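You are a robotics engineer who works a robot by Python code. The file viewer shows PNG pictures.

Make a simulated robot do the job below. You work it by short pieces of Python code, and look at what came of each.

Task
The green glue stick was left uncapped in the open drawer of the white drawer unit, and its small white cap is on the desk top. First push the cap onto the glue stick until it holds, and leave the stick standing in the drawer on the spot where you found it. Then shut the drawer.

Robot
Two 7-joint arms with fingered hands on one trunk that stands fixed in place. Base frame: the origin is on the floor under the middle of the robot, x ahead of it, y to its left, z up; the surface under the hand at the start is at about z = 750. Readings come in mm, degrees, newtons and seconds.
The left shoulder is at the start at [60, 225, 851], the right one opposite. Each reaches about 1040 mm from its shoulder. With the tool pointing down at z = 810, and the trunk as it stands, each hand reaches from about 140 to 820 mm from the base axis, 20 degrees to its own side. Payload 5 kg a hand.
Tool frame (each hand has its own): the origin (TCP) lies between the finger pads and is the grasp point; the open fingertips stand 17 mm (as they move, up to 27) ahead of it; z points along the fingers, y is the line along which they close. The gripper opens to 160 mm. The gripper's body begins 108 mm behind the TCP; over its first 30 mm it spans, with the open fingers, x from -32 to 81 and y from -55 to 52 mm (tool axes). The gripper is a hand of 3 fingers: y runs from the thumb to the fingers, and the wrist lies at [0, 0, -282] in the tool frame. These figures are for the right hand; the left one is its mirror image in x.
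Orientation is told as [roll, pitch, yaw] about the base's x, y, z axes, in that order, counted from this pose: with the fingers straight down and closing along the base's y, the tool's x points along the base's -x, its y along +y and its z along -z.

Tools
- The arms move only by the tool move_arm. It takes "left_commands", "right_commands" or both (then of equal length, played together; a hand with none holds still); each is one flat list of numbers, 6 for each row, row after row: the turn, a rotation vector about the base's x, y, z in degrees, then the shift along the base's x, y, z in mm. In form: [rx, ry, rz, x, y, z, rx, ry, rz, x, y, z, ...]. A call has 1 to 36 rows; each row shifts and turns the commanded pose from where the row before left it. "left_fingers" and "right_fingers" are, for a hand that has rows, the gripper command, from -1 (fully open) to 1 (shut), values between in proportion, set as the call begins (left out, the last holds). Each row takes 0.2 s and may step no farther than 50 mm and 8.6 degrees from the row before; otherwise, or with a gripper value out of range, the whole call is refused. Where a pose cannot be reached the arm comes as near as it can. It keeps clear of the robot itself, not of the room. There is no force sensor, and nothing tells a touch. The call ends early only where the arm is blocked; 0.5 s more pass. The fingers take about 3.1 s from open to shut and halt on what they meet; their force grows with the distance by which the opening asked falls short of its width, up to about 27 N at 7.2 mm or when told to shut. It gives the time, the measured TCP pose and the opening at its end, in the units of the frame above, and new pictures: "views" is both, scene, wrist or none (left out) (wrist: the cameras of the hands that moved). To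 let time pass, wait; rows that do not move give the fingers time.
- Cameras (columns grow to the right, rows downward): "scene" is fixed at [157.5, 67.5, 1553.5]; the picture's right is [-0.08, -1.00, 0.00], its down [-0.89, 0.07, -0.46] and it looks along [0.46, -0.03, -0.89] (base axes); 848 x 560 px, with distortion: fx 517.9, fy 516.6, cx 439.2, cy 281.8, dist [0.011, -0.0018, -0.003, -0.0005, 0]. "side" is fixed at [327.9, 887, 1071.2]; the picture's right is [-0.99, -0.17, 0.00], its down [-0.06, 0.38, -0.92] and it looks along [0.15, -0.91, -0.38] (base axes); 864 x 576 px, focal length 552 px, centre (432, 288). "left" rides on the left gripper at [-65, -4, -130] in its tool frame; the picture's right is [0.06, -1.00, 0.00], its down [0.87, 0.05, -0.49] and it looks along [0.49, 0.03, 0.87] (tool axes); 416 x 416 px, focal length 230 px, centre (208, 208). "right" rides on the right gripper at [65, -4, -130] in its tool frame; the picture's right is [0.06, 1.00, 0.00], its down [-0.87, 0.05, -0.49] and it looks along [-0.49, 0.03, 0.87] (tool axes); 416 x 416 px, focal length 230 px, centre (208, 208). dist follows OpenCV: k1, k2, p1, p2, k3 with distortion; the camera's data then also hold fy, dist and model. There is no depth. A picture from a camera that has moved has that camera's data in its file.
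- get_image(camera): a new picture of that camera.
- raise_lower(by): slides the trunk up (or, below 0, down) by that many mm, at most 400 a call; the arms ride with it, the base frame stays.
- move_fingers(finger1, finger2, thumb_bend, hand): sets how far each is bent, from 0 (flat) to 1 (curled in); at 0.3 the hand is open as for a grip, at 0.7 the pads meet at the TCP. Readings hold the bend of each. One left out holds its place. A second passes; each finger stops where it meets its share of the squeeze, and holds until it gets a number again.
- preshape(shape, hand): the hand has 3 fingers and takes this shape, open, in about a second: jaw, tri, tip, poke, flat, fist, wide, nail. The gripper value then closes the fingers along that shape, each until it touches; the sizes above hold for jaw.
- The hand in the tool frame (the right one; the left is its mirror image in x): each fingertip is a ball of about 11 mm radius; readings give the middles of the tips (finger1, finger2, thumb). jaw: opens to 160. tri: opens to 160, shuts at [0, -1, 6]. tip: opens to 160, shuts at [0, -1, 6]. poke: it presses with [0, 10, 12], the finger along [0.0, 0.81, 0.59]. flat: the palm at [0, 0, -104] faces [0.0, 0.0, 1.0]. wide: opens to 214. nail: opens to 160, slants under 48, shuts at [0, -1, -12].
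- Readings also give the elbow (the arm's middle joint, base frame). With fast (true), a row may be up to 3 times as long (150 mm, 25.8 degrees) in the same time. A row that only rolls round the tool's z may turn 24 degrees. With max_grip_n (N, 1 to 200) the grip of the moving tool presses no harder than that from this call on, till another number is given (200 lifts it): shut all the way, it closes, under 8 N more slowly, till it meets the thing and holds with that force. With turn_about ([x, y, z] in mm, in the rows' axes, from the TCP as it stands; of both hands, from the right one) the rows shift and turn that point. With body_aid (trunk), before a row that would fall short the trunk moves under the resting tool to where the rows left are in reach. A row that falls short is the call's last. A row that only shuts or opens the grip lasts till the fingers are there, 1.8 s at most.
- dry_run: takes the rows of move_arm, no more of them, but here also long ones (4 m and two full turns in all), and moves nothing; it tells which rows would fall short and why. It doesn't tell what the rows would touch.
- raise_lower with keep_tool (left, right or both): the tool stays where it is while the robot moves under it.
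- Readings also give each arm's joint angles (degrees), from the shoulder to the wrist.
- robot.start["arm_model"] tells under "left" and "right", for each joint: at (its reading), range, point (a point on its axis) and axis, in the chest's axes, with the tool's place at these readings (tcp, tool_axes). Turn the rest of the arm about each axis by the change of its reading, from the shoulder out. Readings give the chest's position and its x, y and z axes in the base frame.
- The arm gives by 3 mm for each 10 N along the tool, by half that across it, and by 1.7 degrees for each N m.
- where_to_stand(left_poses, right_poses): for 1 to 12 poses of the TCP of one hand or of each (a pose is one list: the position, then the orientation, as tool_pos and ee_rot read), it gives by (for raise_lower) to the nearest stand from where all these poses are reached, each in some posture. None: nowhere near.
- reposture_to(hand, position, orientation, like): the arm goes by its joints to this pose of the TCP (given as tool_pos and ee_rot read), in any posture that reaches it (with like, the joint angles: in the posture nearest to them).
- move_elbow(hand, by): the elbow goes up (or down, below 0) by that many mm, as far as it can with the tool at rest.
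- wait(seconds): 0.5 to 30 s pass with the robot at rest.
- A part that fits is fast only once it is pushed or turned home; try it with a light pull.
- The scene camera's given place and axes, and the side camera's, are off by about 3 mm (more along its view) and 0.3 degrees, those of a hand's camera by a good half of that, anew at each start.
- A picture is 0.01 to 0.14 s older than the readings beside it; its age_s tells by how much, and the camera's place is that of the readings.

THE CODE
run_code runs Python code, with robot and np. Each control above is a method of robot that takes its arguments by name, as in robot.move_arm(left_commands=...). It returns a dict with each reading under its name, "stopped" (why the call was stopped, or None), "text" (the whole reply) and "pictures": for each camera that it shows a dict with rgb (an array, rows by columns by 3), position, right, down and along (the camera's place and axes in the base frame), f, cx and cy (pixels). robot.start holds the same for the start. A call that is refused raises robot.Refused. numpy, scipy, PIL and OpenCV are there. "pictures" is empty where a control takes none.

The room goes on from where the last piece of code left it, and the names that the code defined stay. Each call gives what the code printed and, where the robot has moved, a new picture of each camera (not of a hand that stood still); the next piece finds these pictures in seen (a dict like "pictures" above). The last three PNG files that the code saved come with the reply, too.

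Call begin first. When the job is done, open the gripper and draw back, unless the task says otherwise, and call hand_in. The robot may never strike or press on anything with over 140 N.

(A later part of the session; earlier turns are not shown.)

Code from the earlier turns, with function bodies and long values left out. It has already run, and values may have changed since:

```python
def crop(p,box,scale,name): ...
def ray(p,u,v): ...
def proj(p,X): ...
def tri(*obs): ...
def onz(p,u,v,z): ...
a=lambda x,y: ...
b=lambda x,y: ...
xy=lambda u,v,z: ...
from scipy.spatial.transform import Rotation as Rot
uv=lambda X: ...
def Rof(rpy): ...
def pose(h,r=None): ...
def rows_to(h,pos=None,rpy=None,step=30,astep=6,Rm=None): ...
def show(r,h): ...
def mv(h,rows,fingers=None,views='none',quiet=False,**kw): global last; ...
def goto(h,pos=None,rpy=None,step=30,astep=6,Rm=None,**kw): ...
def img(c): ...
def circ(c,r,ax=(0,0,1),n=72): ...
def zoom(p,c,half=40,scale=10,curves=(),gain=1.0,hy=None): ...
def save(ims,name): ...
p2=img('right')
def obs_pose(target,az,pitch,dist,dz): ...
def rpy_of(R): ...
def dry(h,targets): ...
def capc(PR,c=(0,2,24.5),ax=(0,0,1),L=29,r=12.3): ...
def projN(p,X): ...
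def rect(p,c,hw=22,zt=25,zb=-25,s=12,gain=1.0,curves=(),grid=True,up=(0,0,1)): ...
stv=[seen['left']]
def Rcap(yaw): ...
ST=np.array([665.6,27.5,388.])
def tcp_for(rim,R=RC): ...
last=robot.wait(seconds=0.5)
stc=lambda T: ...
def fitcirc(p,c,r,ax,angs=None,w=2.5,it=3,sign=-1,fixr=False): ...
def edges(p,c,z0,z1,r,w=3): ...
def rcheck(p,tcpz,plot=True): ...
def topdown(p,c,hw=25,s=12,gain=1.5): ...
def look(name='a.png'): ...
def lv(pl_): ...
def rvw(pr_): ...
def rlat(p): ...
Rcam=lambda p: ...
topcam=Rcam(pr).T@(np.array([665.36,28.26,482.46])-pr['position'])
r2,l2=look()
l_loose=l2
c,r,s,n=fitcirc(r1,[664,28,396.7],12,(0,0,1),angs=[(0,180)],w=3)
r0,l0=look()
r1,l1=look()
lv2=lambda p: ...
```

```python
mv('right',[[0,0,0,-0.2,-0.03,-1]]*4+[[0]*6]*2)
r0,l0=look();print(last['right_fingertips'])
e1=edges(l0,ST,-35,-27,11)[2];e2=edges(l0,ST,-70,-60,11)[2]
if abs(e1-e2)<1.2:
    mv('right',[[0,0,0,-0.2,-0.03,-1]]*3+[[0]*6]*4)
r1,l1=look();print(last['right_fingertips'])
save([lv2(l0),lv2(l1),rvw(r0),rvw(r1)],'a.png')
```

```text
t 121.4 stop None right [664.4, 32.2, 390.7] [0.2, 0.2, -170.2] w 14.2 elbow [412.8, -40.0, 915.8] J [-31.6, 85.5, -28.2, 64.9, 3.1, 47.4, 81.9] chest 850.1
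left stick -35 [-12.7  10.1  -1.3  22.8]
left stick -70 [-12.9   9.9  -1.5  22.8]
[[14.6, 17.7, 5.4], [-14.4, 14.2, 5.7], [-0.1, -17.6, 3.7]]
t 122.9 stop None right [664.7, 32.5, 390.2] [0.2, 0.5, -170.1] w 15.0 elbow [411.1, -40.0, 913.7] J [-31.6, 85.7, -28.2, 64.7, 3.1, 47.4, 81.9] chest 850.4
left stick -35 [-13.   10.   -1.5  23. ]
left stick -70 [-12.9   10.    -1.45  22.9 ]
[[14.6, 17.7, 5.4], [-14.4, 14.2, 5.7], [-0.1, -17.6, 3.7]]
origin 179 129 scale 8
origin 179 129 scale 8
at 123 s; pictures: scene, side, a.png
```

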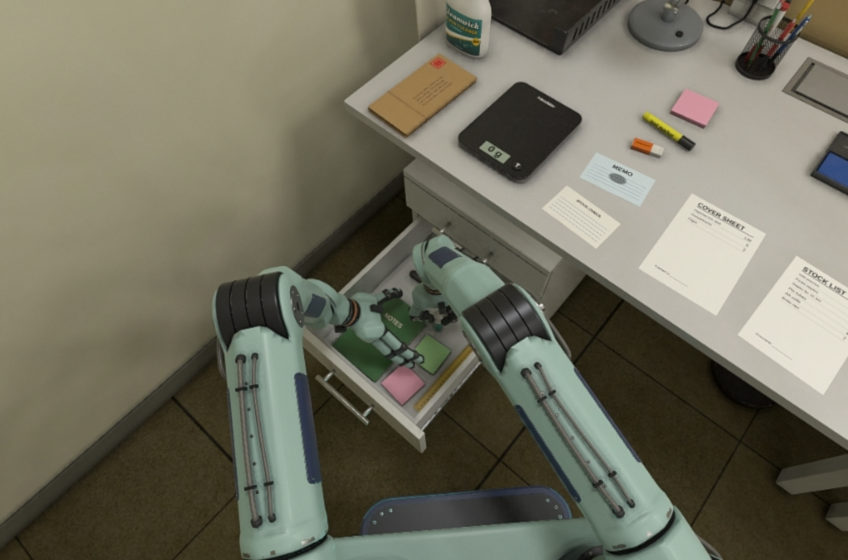

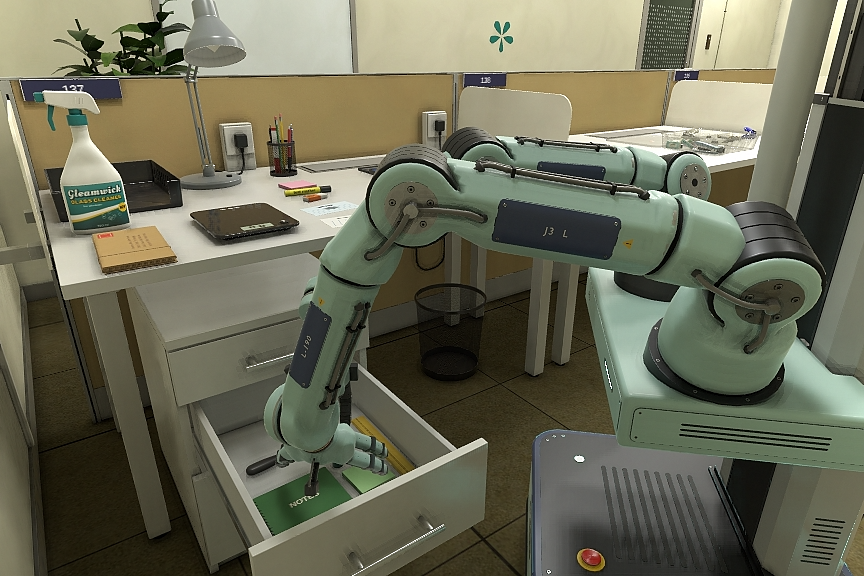

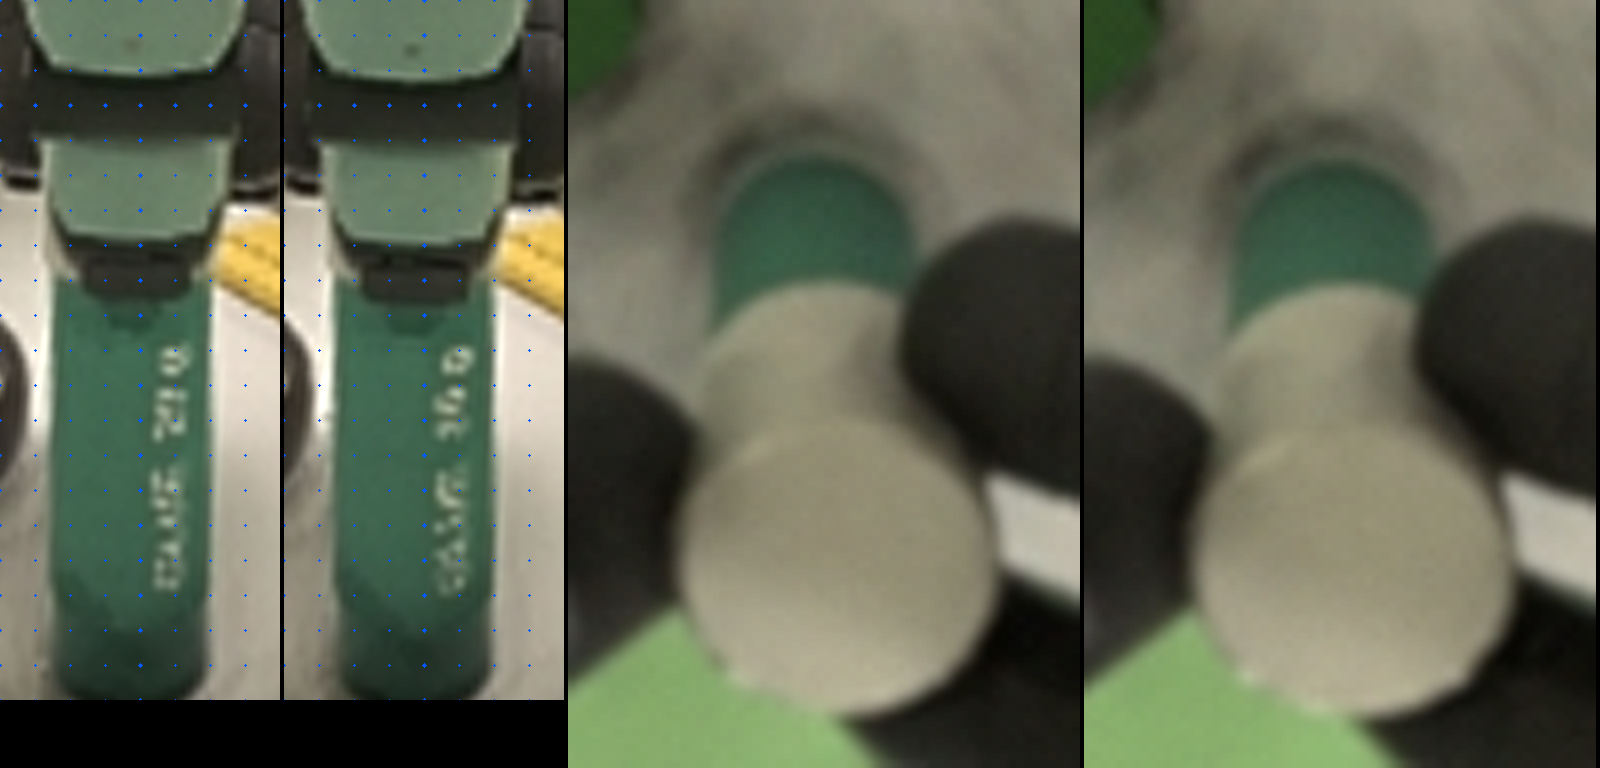

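```python
mv('right',[[0,0,0,0.22,0.03,1]]*12+[[0]*6]*2)
r0,l0=look()
mv('right',[[0,0,0,0,0,1.5]]*4+[[0]*6]*3)
r1,l1=look();print(last['right_fingertips'])
lv2=lambda p:rect(p,ST,20,15,-95,7,1.3)[0]
save([lv2(l0),lv2(l1),rvw(r0),rvw(r1)],'a.png')
```

```text
t 125.8 stop None right [663.1, 31.1, 393.1] [0.2, 0.0, -170.1] w 13.5 elbow [411.6, -41.3, 917.9] J [-31.6, 85.4, -28.2, 64.9, 2.9, 47.9, 81.6] chest 849.9
left stick -35 [-12.8    9.9   -1.45  22.7 ]
left stick -70 [-13.3    9.6   -1.85  22.9 ]
t 127.3 stop None right [663.9, 30.8, 399.6] [0.2, 0.0, -170.1] w 13.5 elbow [412.9, -42.8, 922.3] J [-31.8, 84.7, -28.3, 65.4, 2.8, 48.2, 81.5] chest 849.9
left stick -35 [-13.     9.9   -1.55  22.9 ]
left stick -70 [-13.2    8.9   -2.15  22.1 ]
[[14.9, 17.5, 6.1], [-14.4, 14.4, 7.1], [-0.1, -17.6, 3.7]]
origin 179 129 scale 8
origin 179 129 scale 8
at 127 s; pictures: scene, right, side, a.png
```

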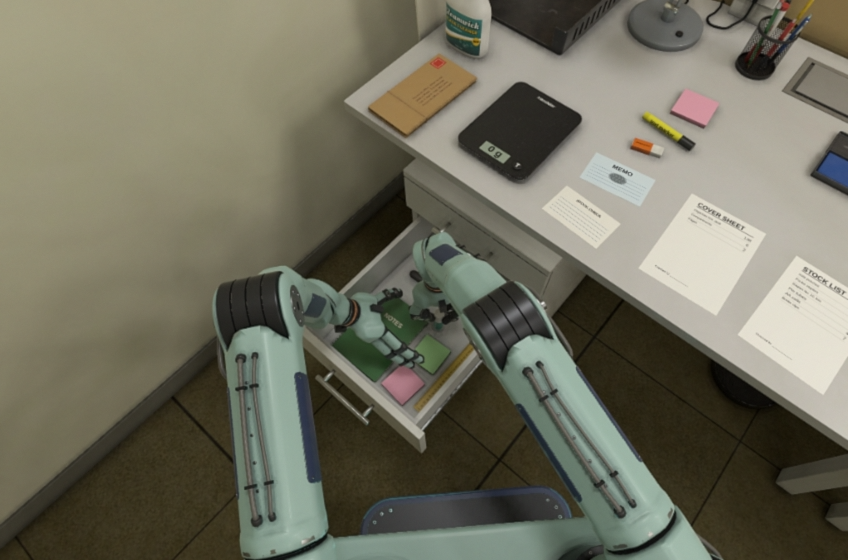

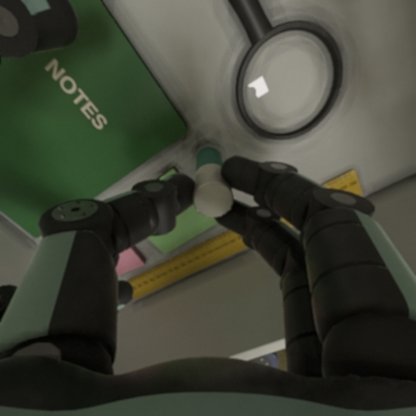

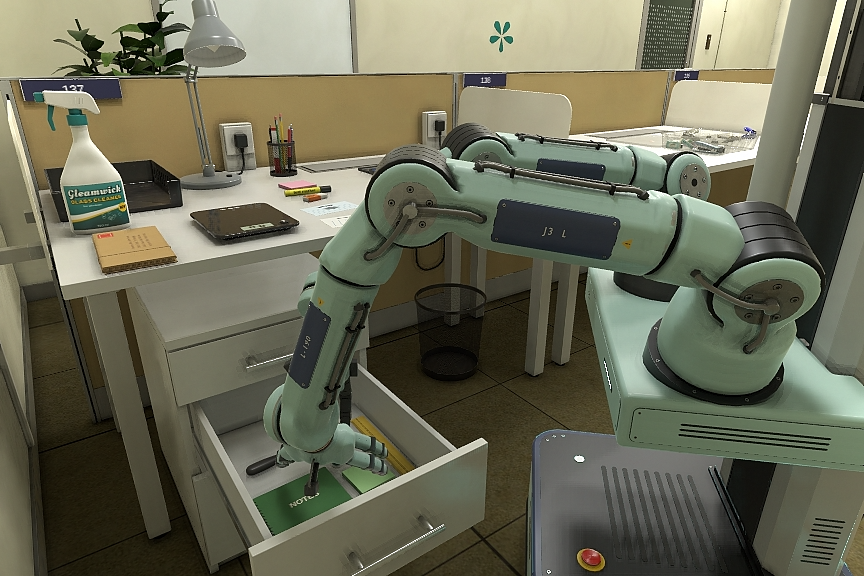

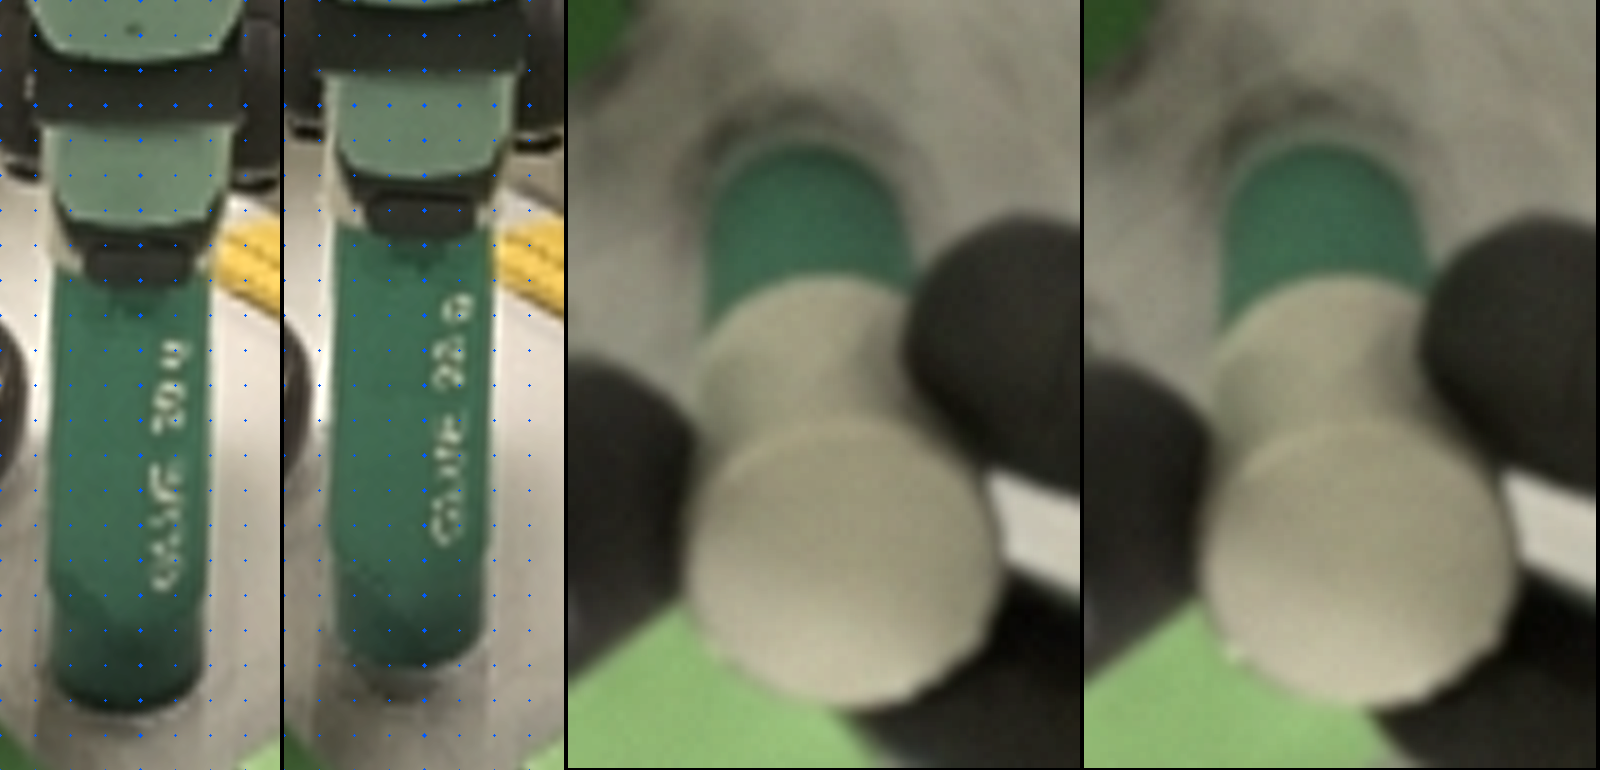

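```python
mv('right',[[0,0,0,-0.1,0,-1.1]]*6+[[0]*6]*3)
r0,l0=look()
mv('right',[[0]*6]*5,fingers=1,max_grip_n=4)
mv('right',[[0]*6]*6,fingers=0.55)
mv('right',[[0,0,0,0,0,6]]*8+[[0]*6]*2)
r1,l1=look()
save([rect(p,ST,20,20,-95,7,1.3)[0] for p in (stv[1],l_loose,l0,l1)]+[rvw(r1)],'a.png')
```

```text
t 129.2 stop None right [663.6, 31.9, 393.5] [0.2, 0.0, -170.1] w 13.5 elbow [410.6, -39.9, 918.4] J [-31.6, 85.3, -28.2, 65.1, 3.0, 47.8, 81.6] chest 849.9
left stick -35 [-12.2   10.7   -0.75  22.9 ]
left stick -70 [-12.8    9.9   -1.45  22.7 ]
t 130.5 stop None right [663.5, 31.8, 393.7] [0.2, 0.0, -170.1] w 13.4 elbow [410.6, -39.9, 918.4] J [-31.6, 85.3, -28.2, 65.1, 3.0, 47.8, 81.7] chest 849.9
t 132.9 stop None right [663.5, 31.8, 393.4] [0.2, 0.0, -170.1] w 36.5 elbow [413.7, -41.0, 917.6] J [-31.6, 85.3, -28.2, 65.1, 3.0, 47.8, 81.6] chest 849.9
t 135.0 stop None right [663.9, 30.7, 441.4] [0.2, 0.0, -170.1] w 36.5 elbow [403.5, -42.4, 954.6] J [-33.7, 80.1, -28.9, 68.7, 2.0, 50.2, 80.8] chest 849.9
left stick -35 [-11.8   10.9   -0.45  22.7 ]
left stick -70 [-11.7  10.9  -0.4  22.6]
origin 179 129 scale 8
at 135 s; pictures: scene, right, side, a.png
```

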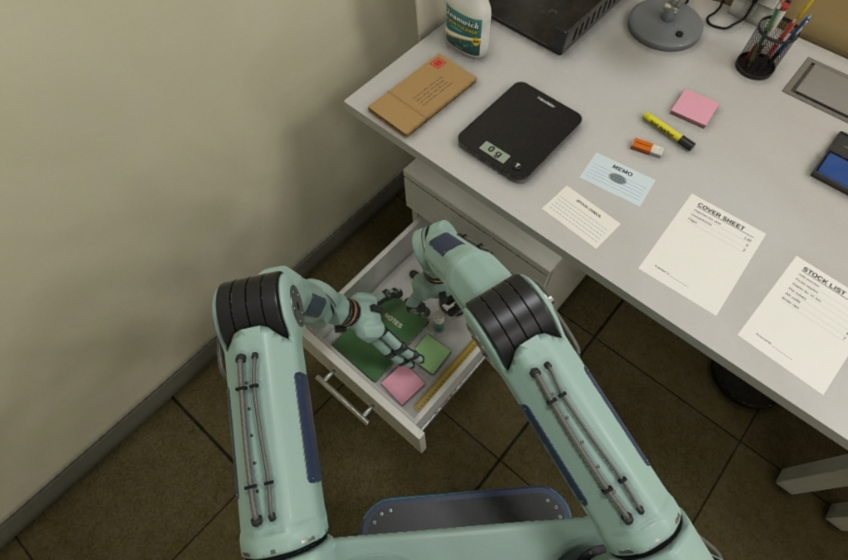

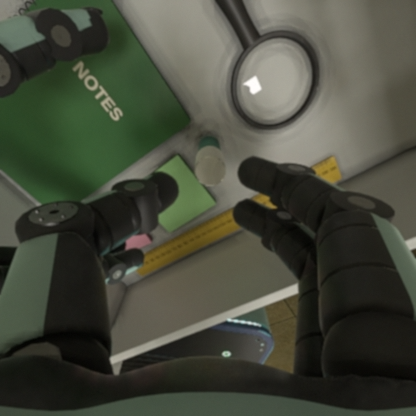

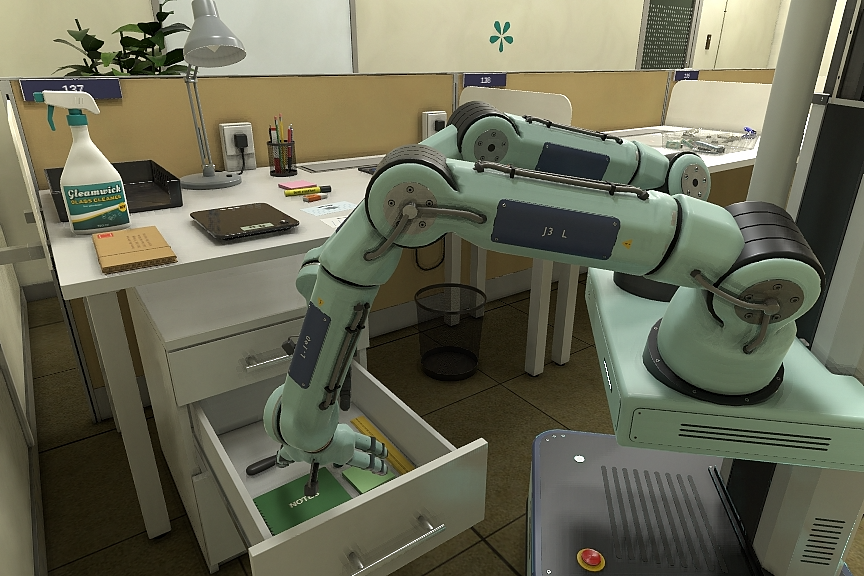

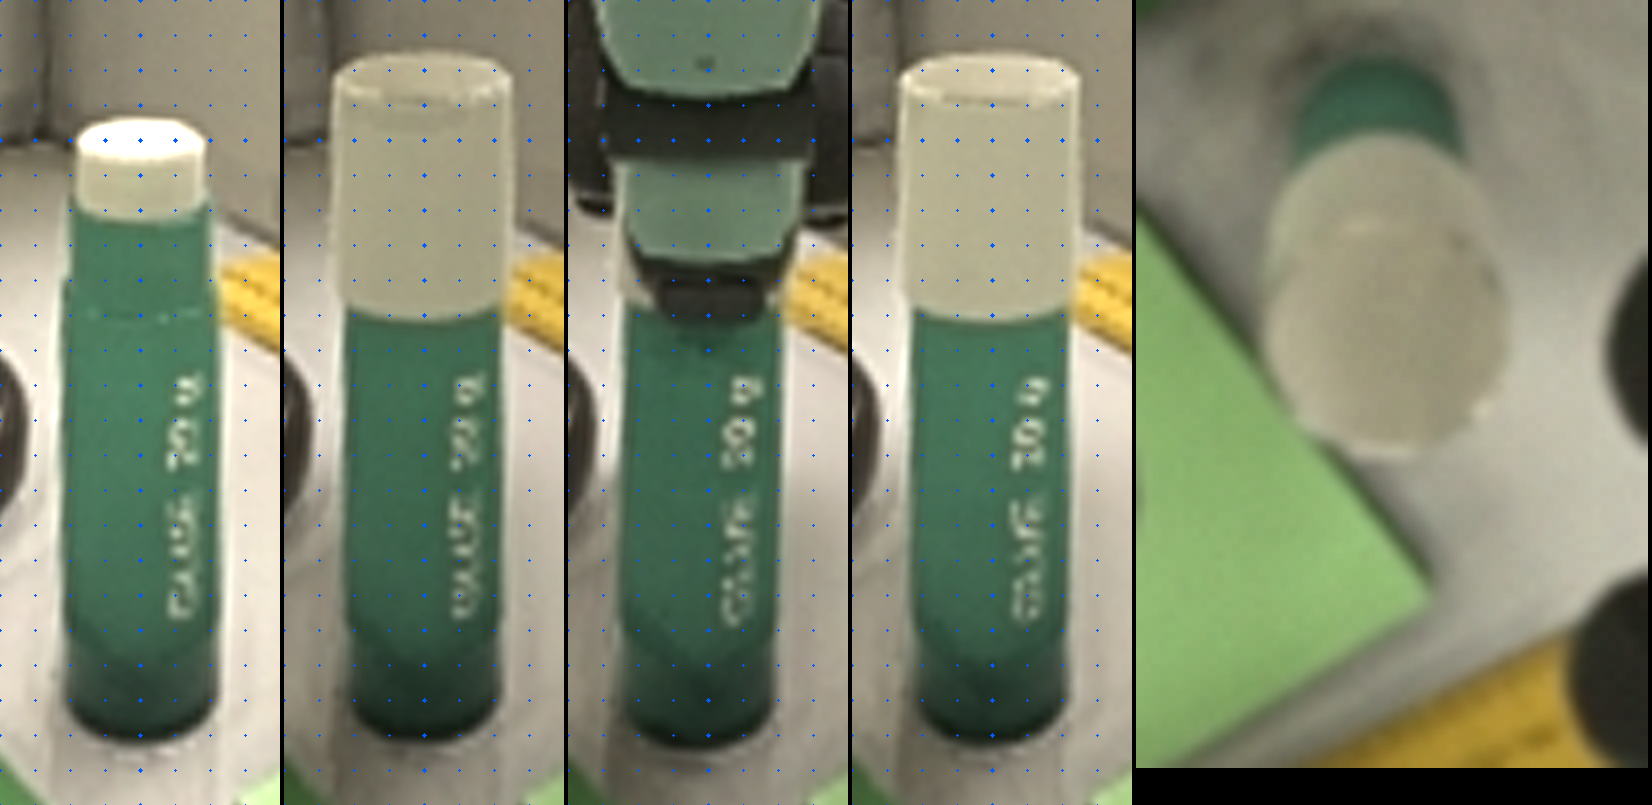

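```python
l_final=l1
goto('right',[645,30,620],[0,0,-170],step=25)
goto('right',[580,-20,860],[0,0,-135],step=25)
goto('right',[520,-230,900],[0,0,-60],step=25)
goto('left',pose('left')[0]+[-5,15,200],step=20)
U=np.array([1,-1,0])/2**.5;V=np.array([1,1,0])/2**.5
def Rh(tilt): return Rot.from_rotvec(-V*np.radians(tilt)).as_matrix()@Rof([0,0,45])
RH=Rh(62);print(RH,rpy_of(RH))
print(dry('left',[(xy(120,529,620),Rh(40)),(xy(70,529,450),RH),(xy(154,529,366),RH),(xy(360,529,366),RH),(xy(575,529,366),RH)]))
```

```text
t 137.1 stop None right [644.4, 30.5, 620.2] [-0.1, -0.1, -170.1] w 36.5 elbow [349.6, -58.0, 1079.0] J [-42.3, 62.5, -32.9, 76.9, -4.2, 63.7, 77.8] chest 849.9
t 139.7 stop None right [578.8, -20.5, 859.9] [-0.1, 0.2, -134.9] w 36.5 elbow [254.8, -155.3, 1197.6] J [-47.9, 36.8, -30.1, 80.2, -27.0, 88.7, 41.1] chest 849.9
t 142.7 stop None right [519.6, -229.8, 899.4] [0.3, -0.1, -59.7] w 36.5 elbow [175.2, -307.3, 1226.0] J [-31.6, 13.1, -22.2, 95.6, -41.9, 90.5, -43.1] chest 849.9
t 145.3 stop None left [637.5, 126.9, 592.3] [-0.1, 37.9, 99.9] w 159.7 elbow [384.2, 272.4, 1089.3] J [-9.7, 48.5, -25.9, 98.6, 41.0, 54.8, 123.6] chest 849.9
[[-0.71 -0.33  0.62]
 [-0.71  0.33 -0.62]
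 [ 0.   -0.88 -0.47]] [-62.   0.  45.]
every row is in reach
left fingertips at the last pose, as now bent (base frame): [[765.0, 5.0, 284.0], [744.0, -16.0, 284.0], [814.0, -66.0, 445.0]]
at 145 s; pictures: scene, right, left, side
```

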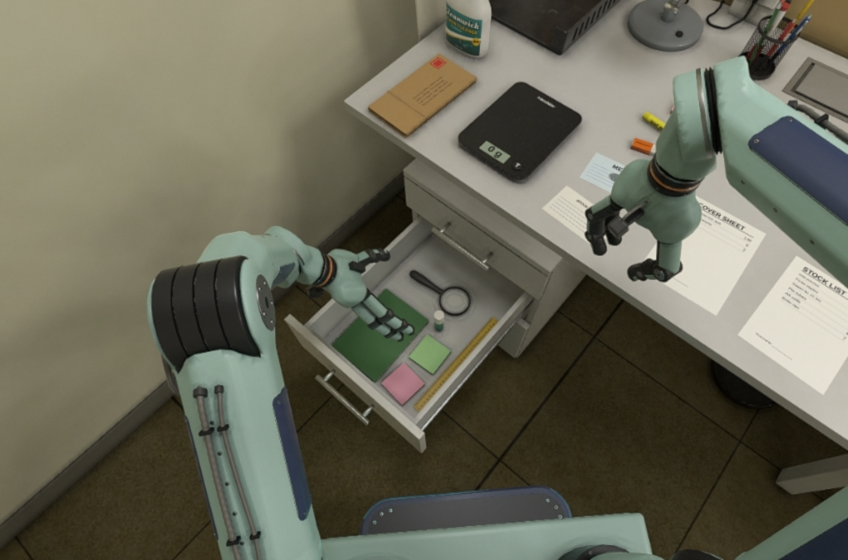

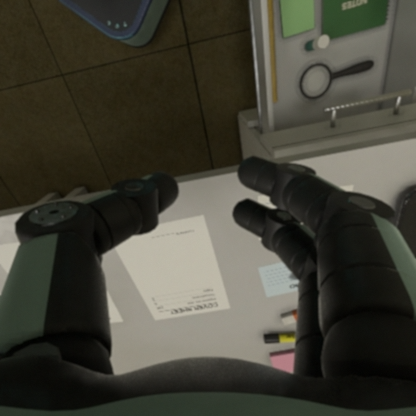

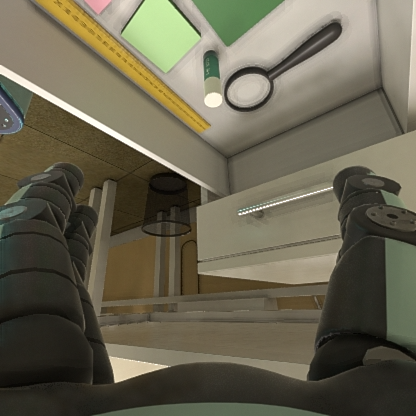

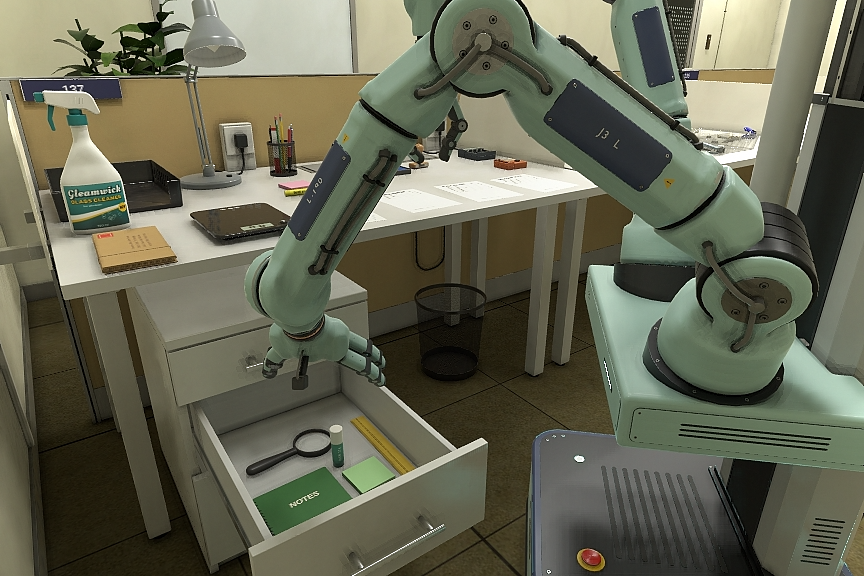

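```python
goto('left',xy(110,529,600),Rm=Rh(40),step=20,astep=5,fingers=0.4)
print(uv(last['left_elbow']))
hv=[img('left')]
goto('left',xy(80,529,500),Rm=RH,step=20,astep=5)
hv.append(img('left'))
goto('left',xy(85,529,390),Rm=RH,step=15,astep=5)
last=robot.wait(seconds=0.5)
hv.append(img('left'))
print(uv(last['left_elbow']))
hc=[[xy(154,v,366) for v in range(446,613,8)],[xy(194,v,452) for v in range(320,738,10)]]
save([zoom(p,[208,208],208,2,hc) for p in hv[1:]],'a.png')
```

```text
t 148.5 stop None left [451.7, 297.2, 599.7] [-40.2, -0.1, 45.2] w 47.9 elbow [202.0, 452.7, 1147.0] J [39.1, 21.7, 2.0, 140.4, 80.5, 27.1, 2.3] chest 851.2
[-177.3  462.9 1147. ]
t 150.1 stop None left [429.8, 316.7, 501.5] [-62.1, 0.1, 44.6] w 47.6 elbow [217.0, 574.6, 973.2] J [61.6, 48.4, 2.5, 129.0, 68.1, 55.4, -29.5] chest 851.2
t 152.1 stop None left [433.2, 314.8, 389.2] [-61.9, -0.4, 45.2] w 47.6 elbow [234.8, 588.2, 862.3] J [63.0, 64.9, 1.7, 116.2, 69.9, 55.3, -35.0] chest 851.2
[-251.6  580.4  864.6]
origin 0 0 scale 2
origin 0 0 scale 2
at 153 s; pictures: scene, left, side, a.png
```

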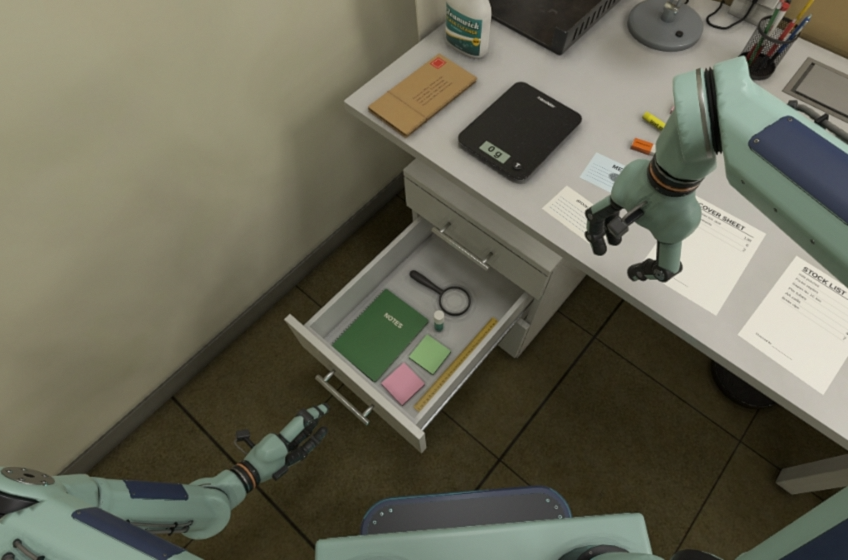

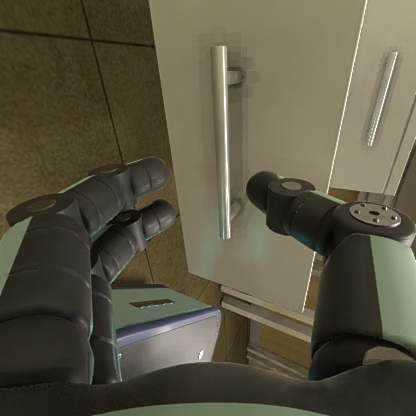

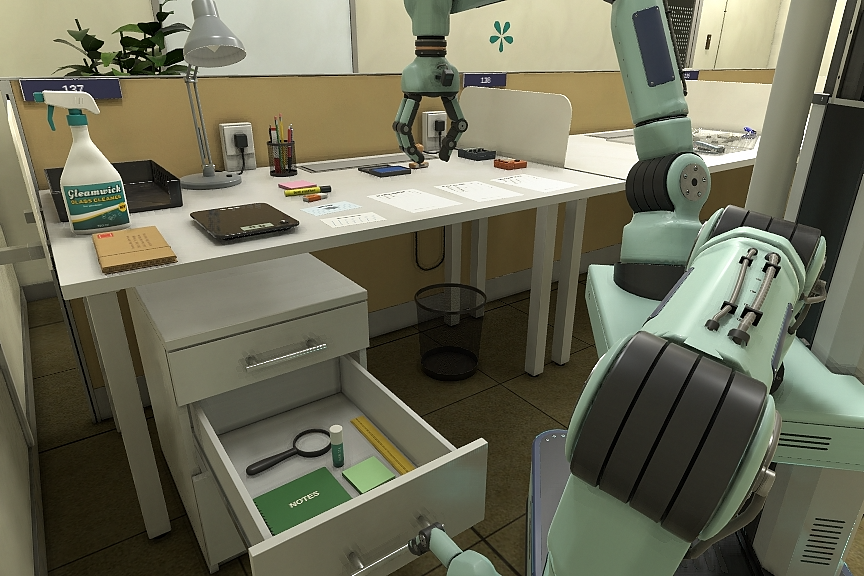

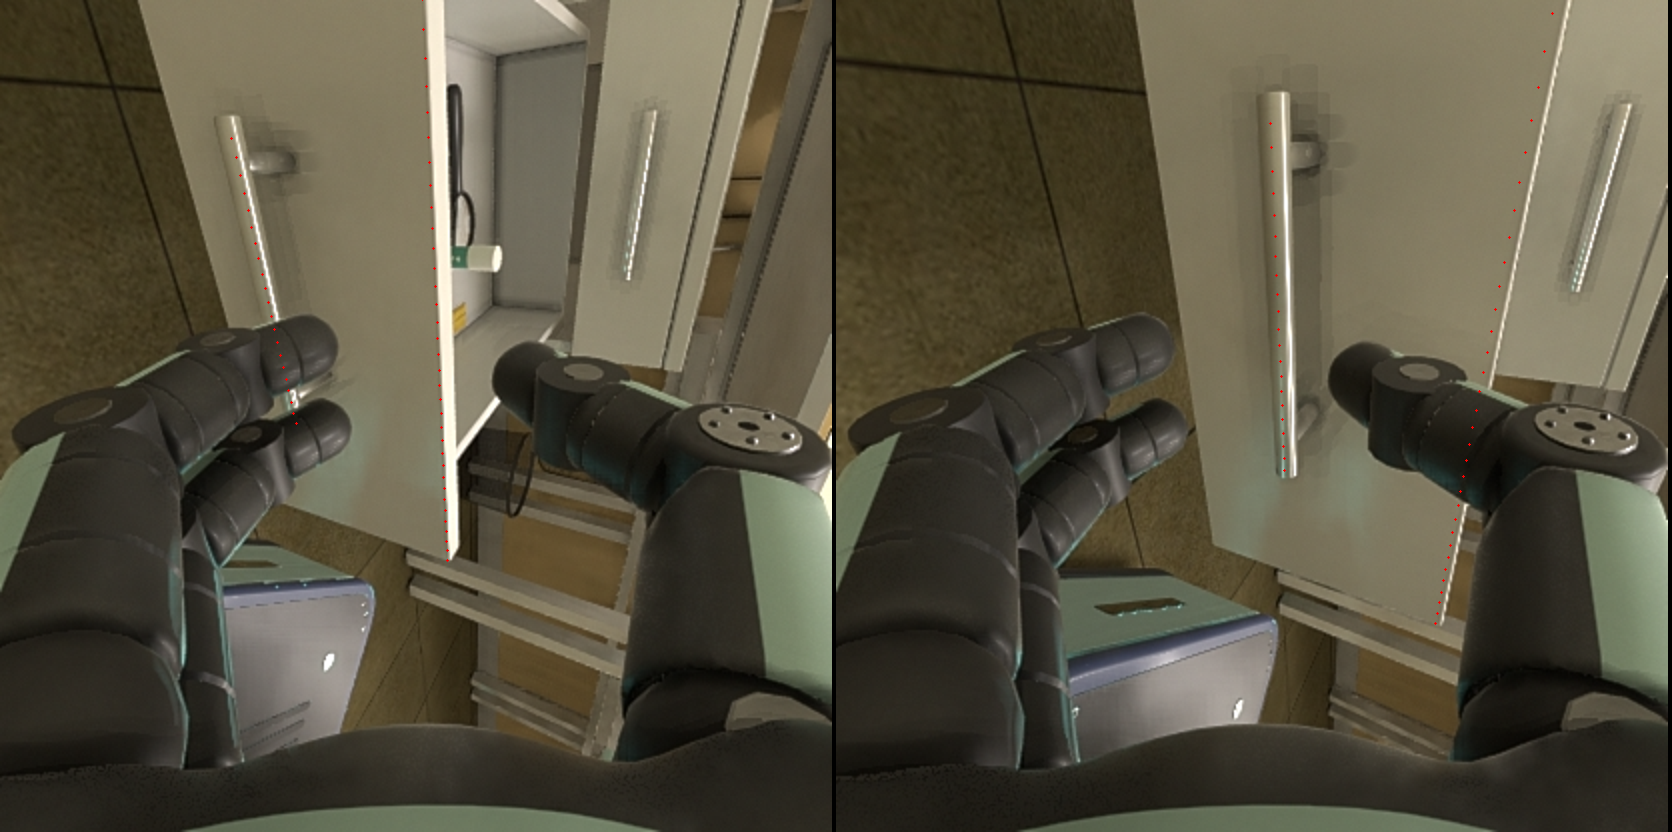

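```python
A_=lambda x,y:(hv[1],x/2-.5,y/2-.5)
B_=lambda x,y:(hv[2],(x-836)/2-.5,y/2-.5)
for n,o in [('bar far end',(A_(228,117),B_(1274,93))),('post base',(A_(287,161),B_(1312,155))),('front corner',(A_(447,560),B_(1441,624))),('upper L',(A_(652,111),B_(1626,103))),('upper R',(A_(627,280),B_(1576,292)))]:
    X,e=tri(*o);print(n,uv(X),e)
X,e=tri(B_(1286,476),a(343,920),b(822,1040));print(uv(X),e)
X,e=tri(B_(1274,93),a(163,762));print(uv(X),e)
X,e=tri(A_(652,111),B_(1626,103),a(570,243),b(230,567));print(uv(X),e)
print(uv(onz(*B_(1286,476),368)),uv(onz(*B_(1274,93),368)))
save([zoom(hv[1],[135,100],70,6),zoom(hv[2],[225,140],40,4,hy=110)],'a.png')
```

```text
bar far end [151.9 614.6 369. ] [0.2, 0.2]
post base [185.5 594.8 369.9] [0.3, 0.3]
front corner [186.7 329.3 455.2] [0.4, 0.4]
upper L [566.  615.8 517.3] [0.0, 0.0]
upper R [568.7 447.6 518.6] [0.6, 0.6]
[149.7 446.3 368.8] [0.3, 1.9, 2.0]
[145.  611.8 371.3] [2.5, 2.5]
[566.5 614.3 517.7] [1.7, 1.7, 4.3, 3.7]
[150.9 445.3 368. ] [154. 615. 368.]
origin 65 30 scale 6
origin 185 30 scale 4
at 153 s; pictures: a.png
```

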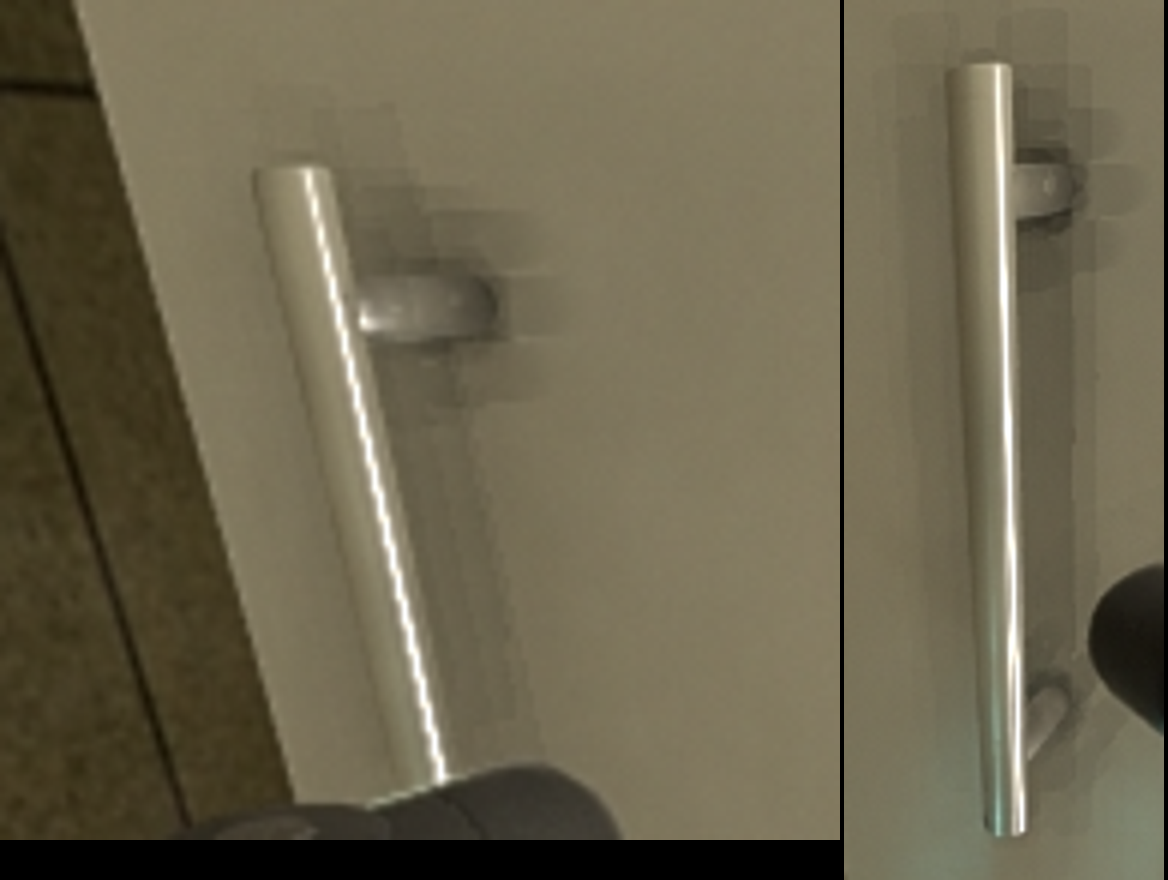

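```python
bar=xy(151,530,369)
G=bar-RH@np.array([0,-0.5,4.5])
goto('left',G-RH[:,2]*40,Rm=RH,step=10,fingers=0.58)
mv('left',[[0]*6]*2)
goto('left',G,Rm=RH,step=6)
mv('left',[[0]*6]*2)
print(uv(G),uv(last['left_tool_pos']),last['left_fingertips'])
p=img('left')
save([zoom(p,[212,190],70,5,[[xy(151,v,369) for v in range(446,616,4)]]),zoom(img('side'),bar,45,8)],'a.png')
```

```text
t 153.7 stop None left [454.6, 296.0, 389.6] [-62.1, 0.1, 45.0] w 33.1 elbow [250.2, 577.5, 857.1] J [60.5, 65.8, 3.2, 116.2, 73.9, 53.9, -35.3] chest 851.2
t 154.1 stop None left [454.6, 296.1, 389.5] [-62.1, 0.1, 45.0] w 32.5 elbow [250.2, 577.5, 857.1] J [60.5, 65.8, 3.2, 116.2, 74.0, 53.9, -35.4] chest 851.2
t 156.0 stop None left [479.1, 271.2, 370.8] [-62.1, 0.1, 45.0] w 32.5 elbow [271.2, 568.1, 834.4] J [57.9, 69.7, 4.6, 113.7, 79.0, 52.3, -37.1] chest 851.2
t 156.5 stop None left [479.0, 269.9, 370.5] [-62.1, 0.1, 45.0] w 32.5 elbow [271.5, 566.1, 835.6] J [57.8, 69.8, 4.7, 113.8, 79.2, 52.3, -37.3] chest 851.2
[146.8 530.  370.7] [147.9 529.6 370.5] [[-14.8, 26.7, 5.6], [14.9, 26.9, 6.8], [0.4, -27.3, 4.5]]
origin 142 120 scale 5
origin 356 506 scale 8
at 157 s; pictures: scene, left, side, a.png
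```

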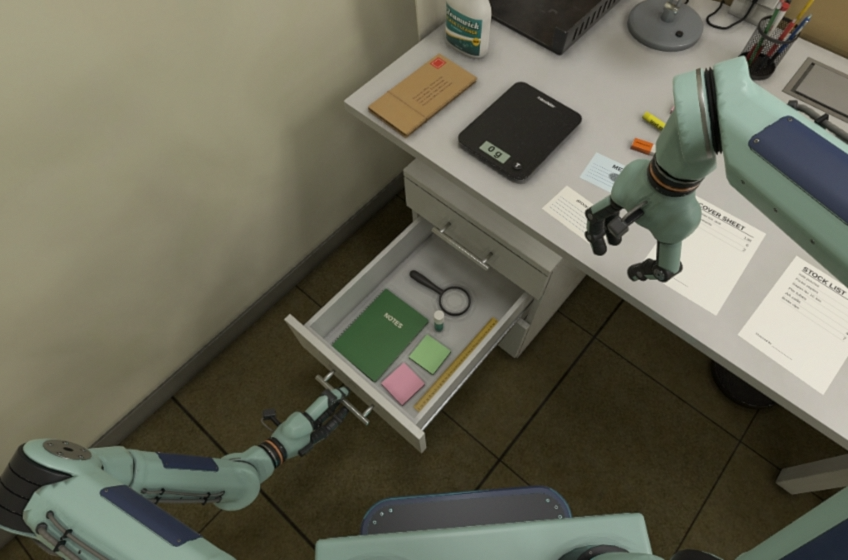

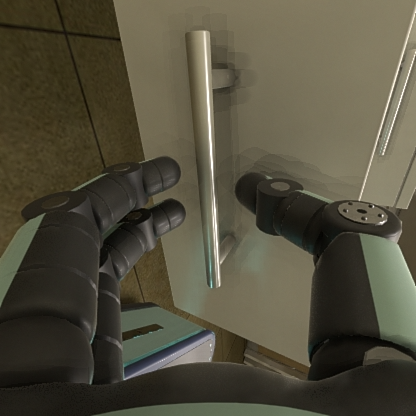

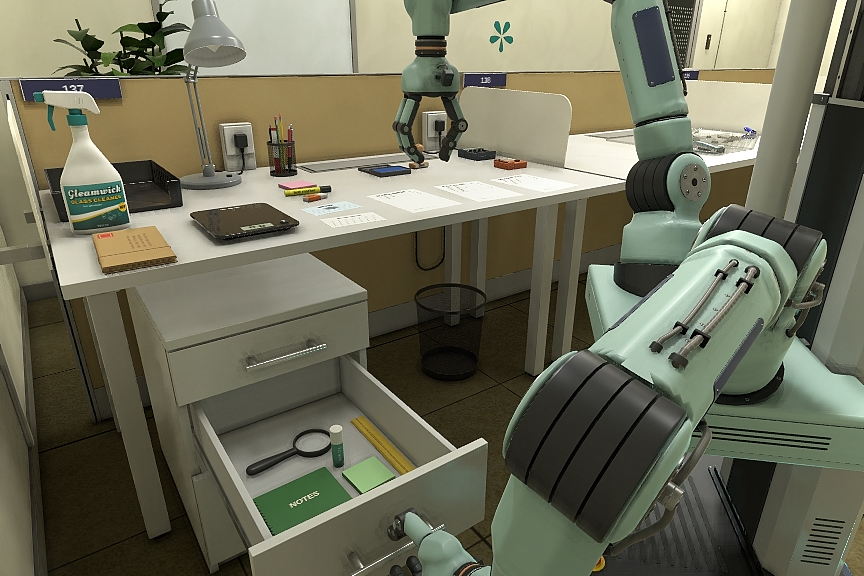

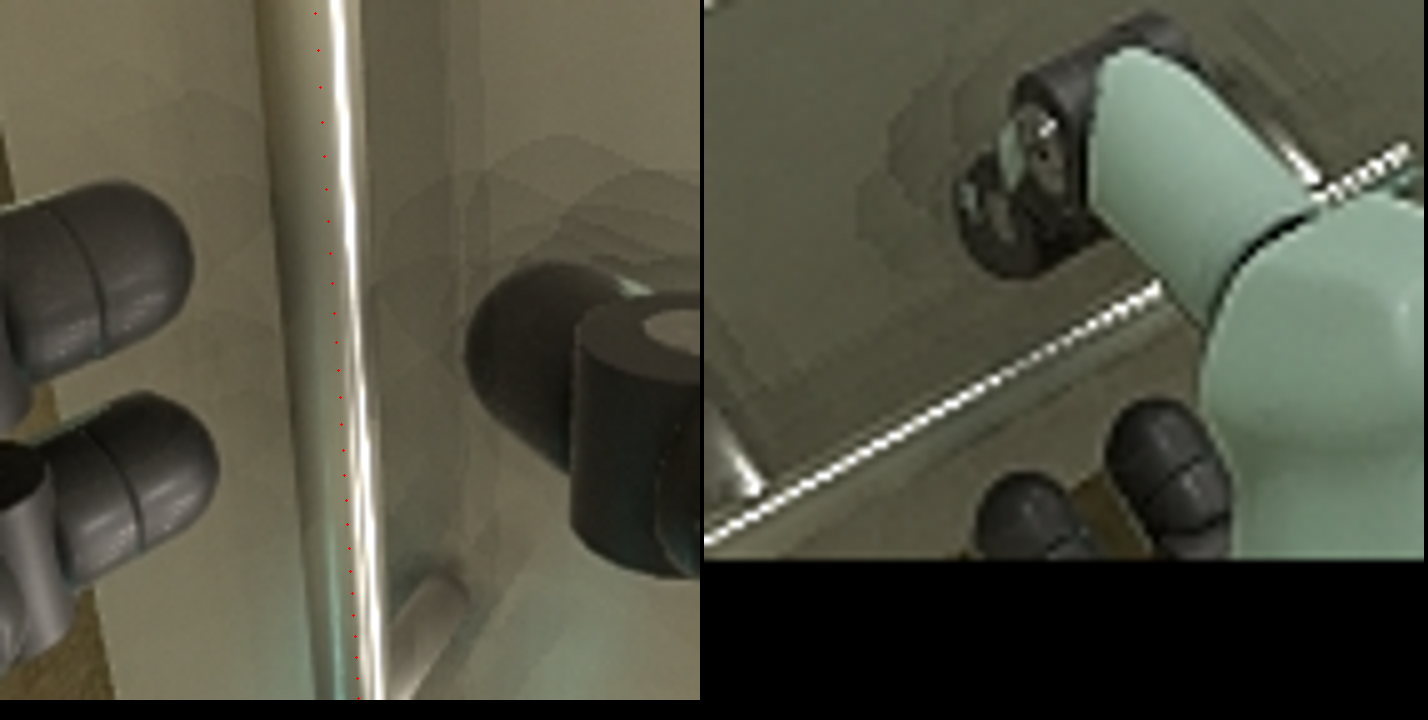

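```python
mv('left',[[0]*6]*10,fingers=1,max_grip_n=6)
mv('left',[[0]*6]*5,fingers=1,max_grip_n=18)
print(last['left_fingertips'])
def slide(D,vmax=5,quiet=False):
    ramp=[x for x in (1,2,3,4,5) if x<vmax]
    n=max(0,int(round((abs(D)-2*sum(ramp))/vmax)))
    s=np.array(ramp+[vmax]*n+ramp[::-1],float);s*=D/s.sum()
    assert len(s)<=35
    r=mv('left',[[0,0,0,*(U*x)] for x in s]+[[0]*6])
    print('uv',uv(r['left_tool_pos']),r['left_fingertips'])
slide(100)
p=img('left')
save([zoom(p,[212,190],70,4),zoom(img('scene'),ST+U*100-[0,0,40],50,6),zoom(img('side'),ST+U*100-[0,0,40],50,6)],'a.png')
```

```text
t 159.5 stop None left [478.9, 270.2, 370.1] [-62.0, 0.1, 45.0] w 7.1 elbow [271.5, 566.1, 835.6] J [57.8, 69.8, 4.6, 113.8, 79.2, 52.2, -37.3] chest 851.1
t 160.6 stop None left [479.1, 269.9, 370.0] [-62.0, 0.1, 45.0] w 7.3 elbow [269.7, 569.0, 836.4] J [57.8, 69.8, 4.7, 113.8, 79.2, 52.2, -37.3] chest 851.1
[[-15.7, 14.4, 6.6], [14.5, 14.1, 8.2], [-0.5, -15.3, 3.8]]
t 165.7 stop None left [548.1, 202.9, 371.1] [-62.0, 0.1, 45.0] w 6.6 elbow [323.2, 527.9, 823.4] J [48.9, 73.6, 9.4, 111.4, 93.8, 48.1, -40.5] chest 850.7
uv [244.1 531.  371.1] [[-15.7, 14.4, 6.6], [14.5, 14.1, 8.2], [-0.4, -13.5, 4.9]]
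origin 142 120 scale 4
origin 415 243 scale 6
origin 267 375 scale 6
at 166 s; pictures: scene, left, side, a.png
```

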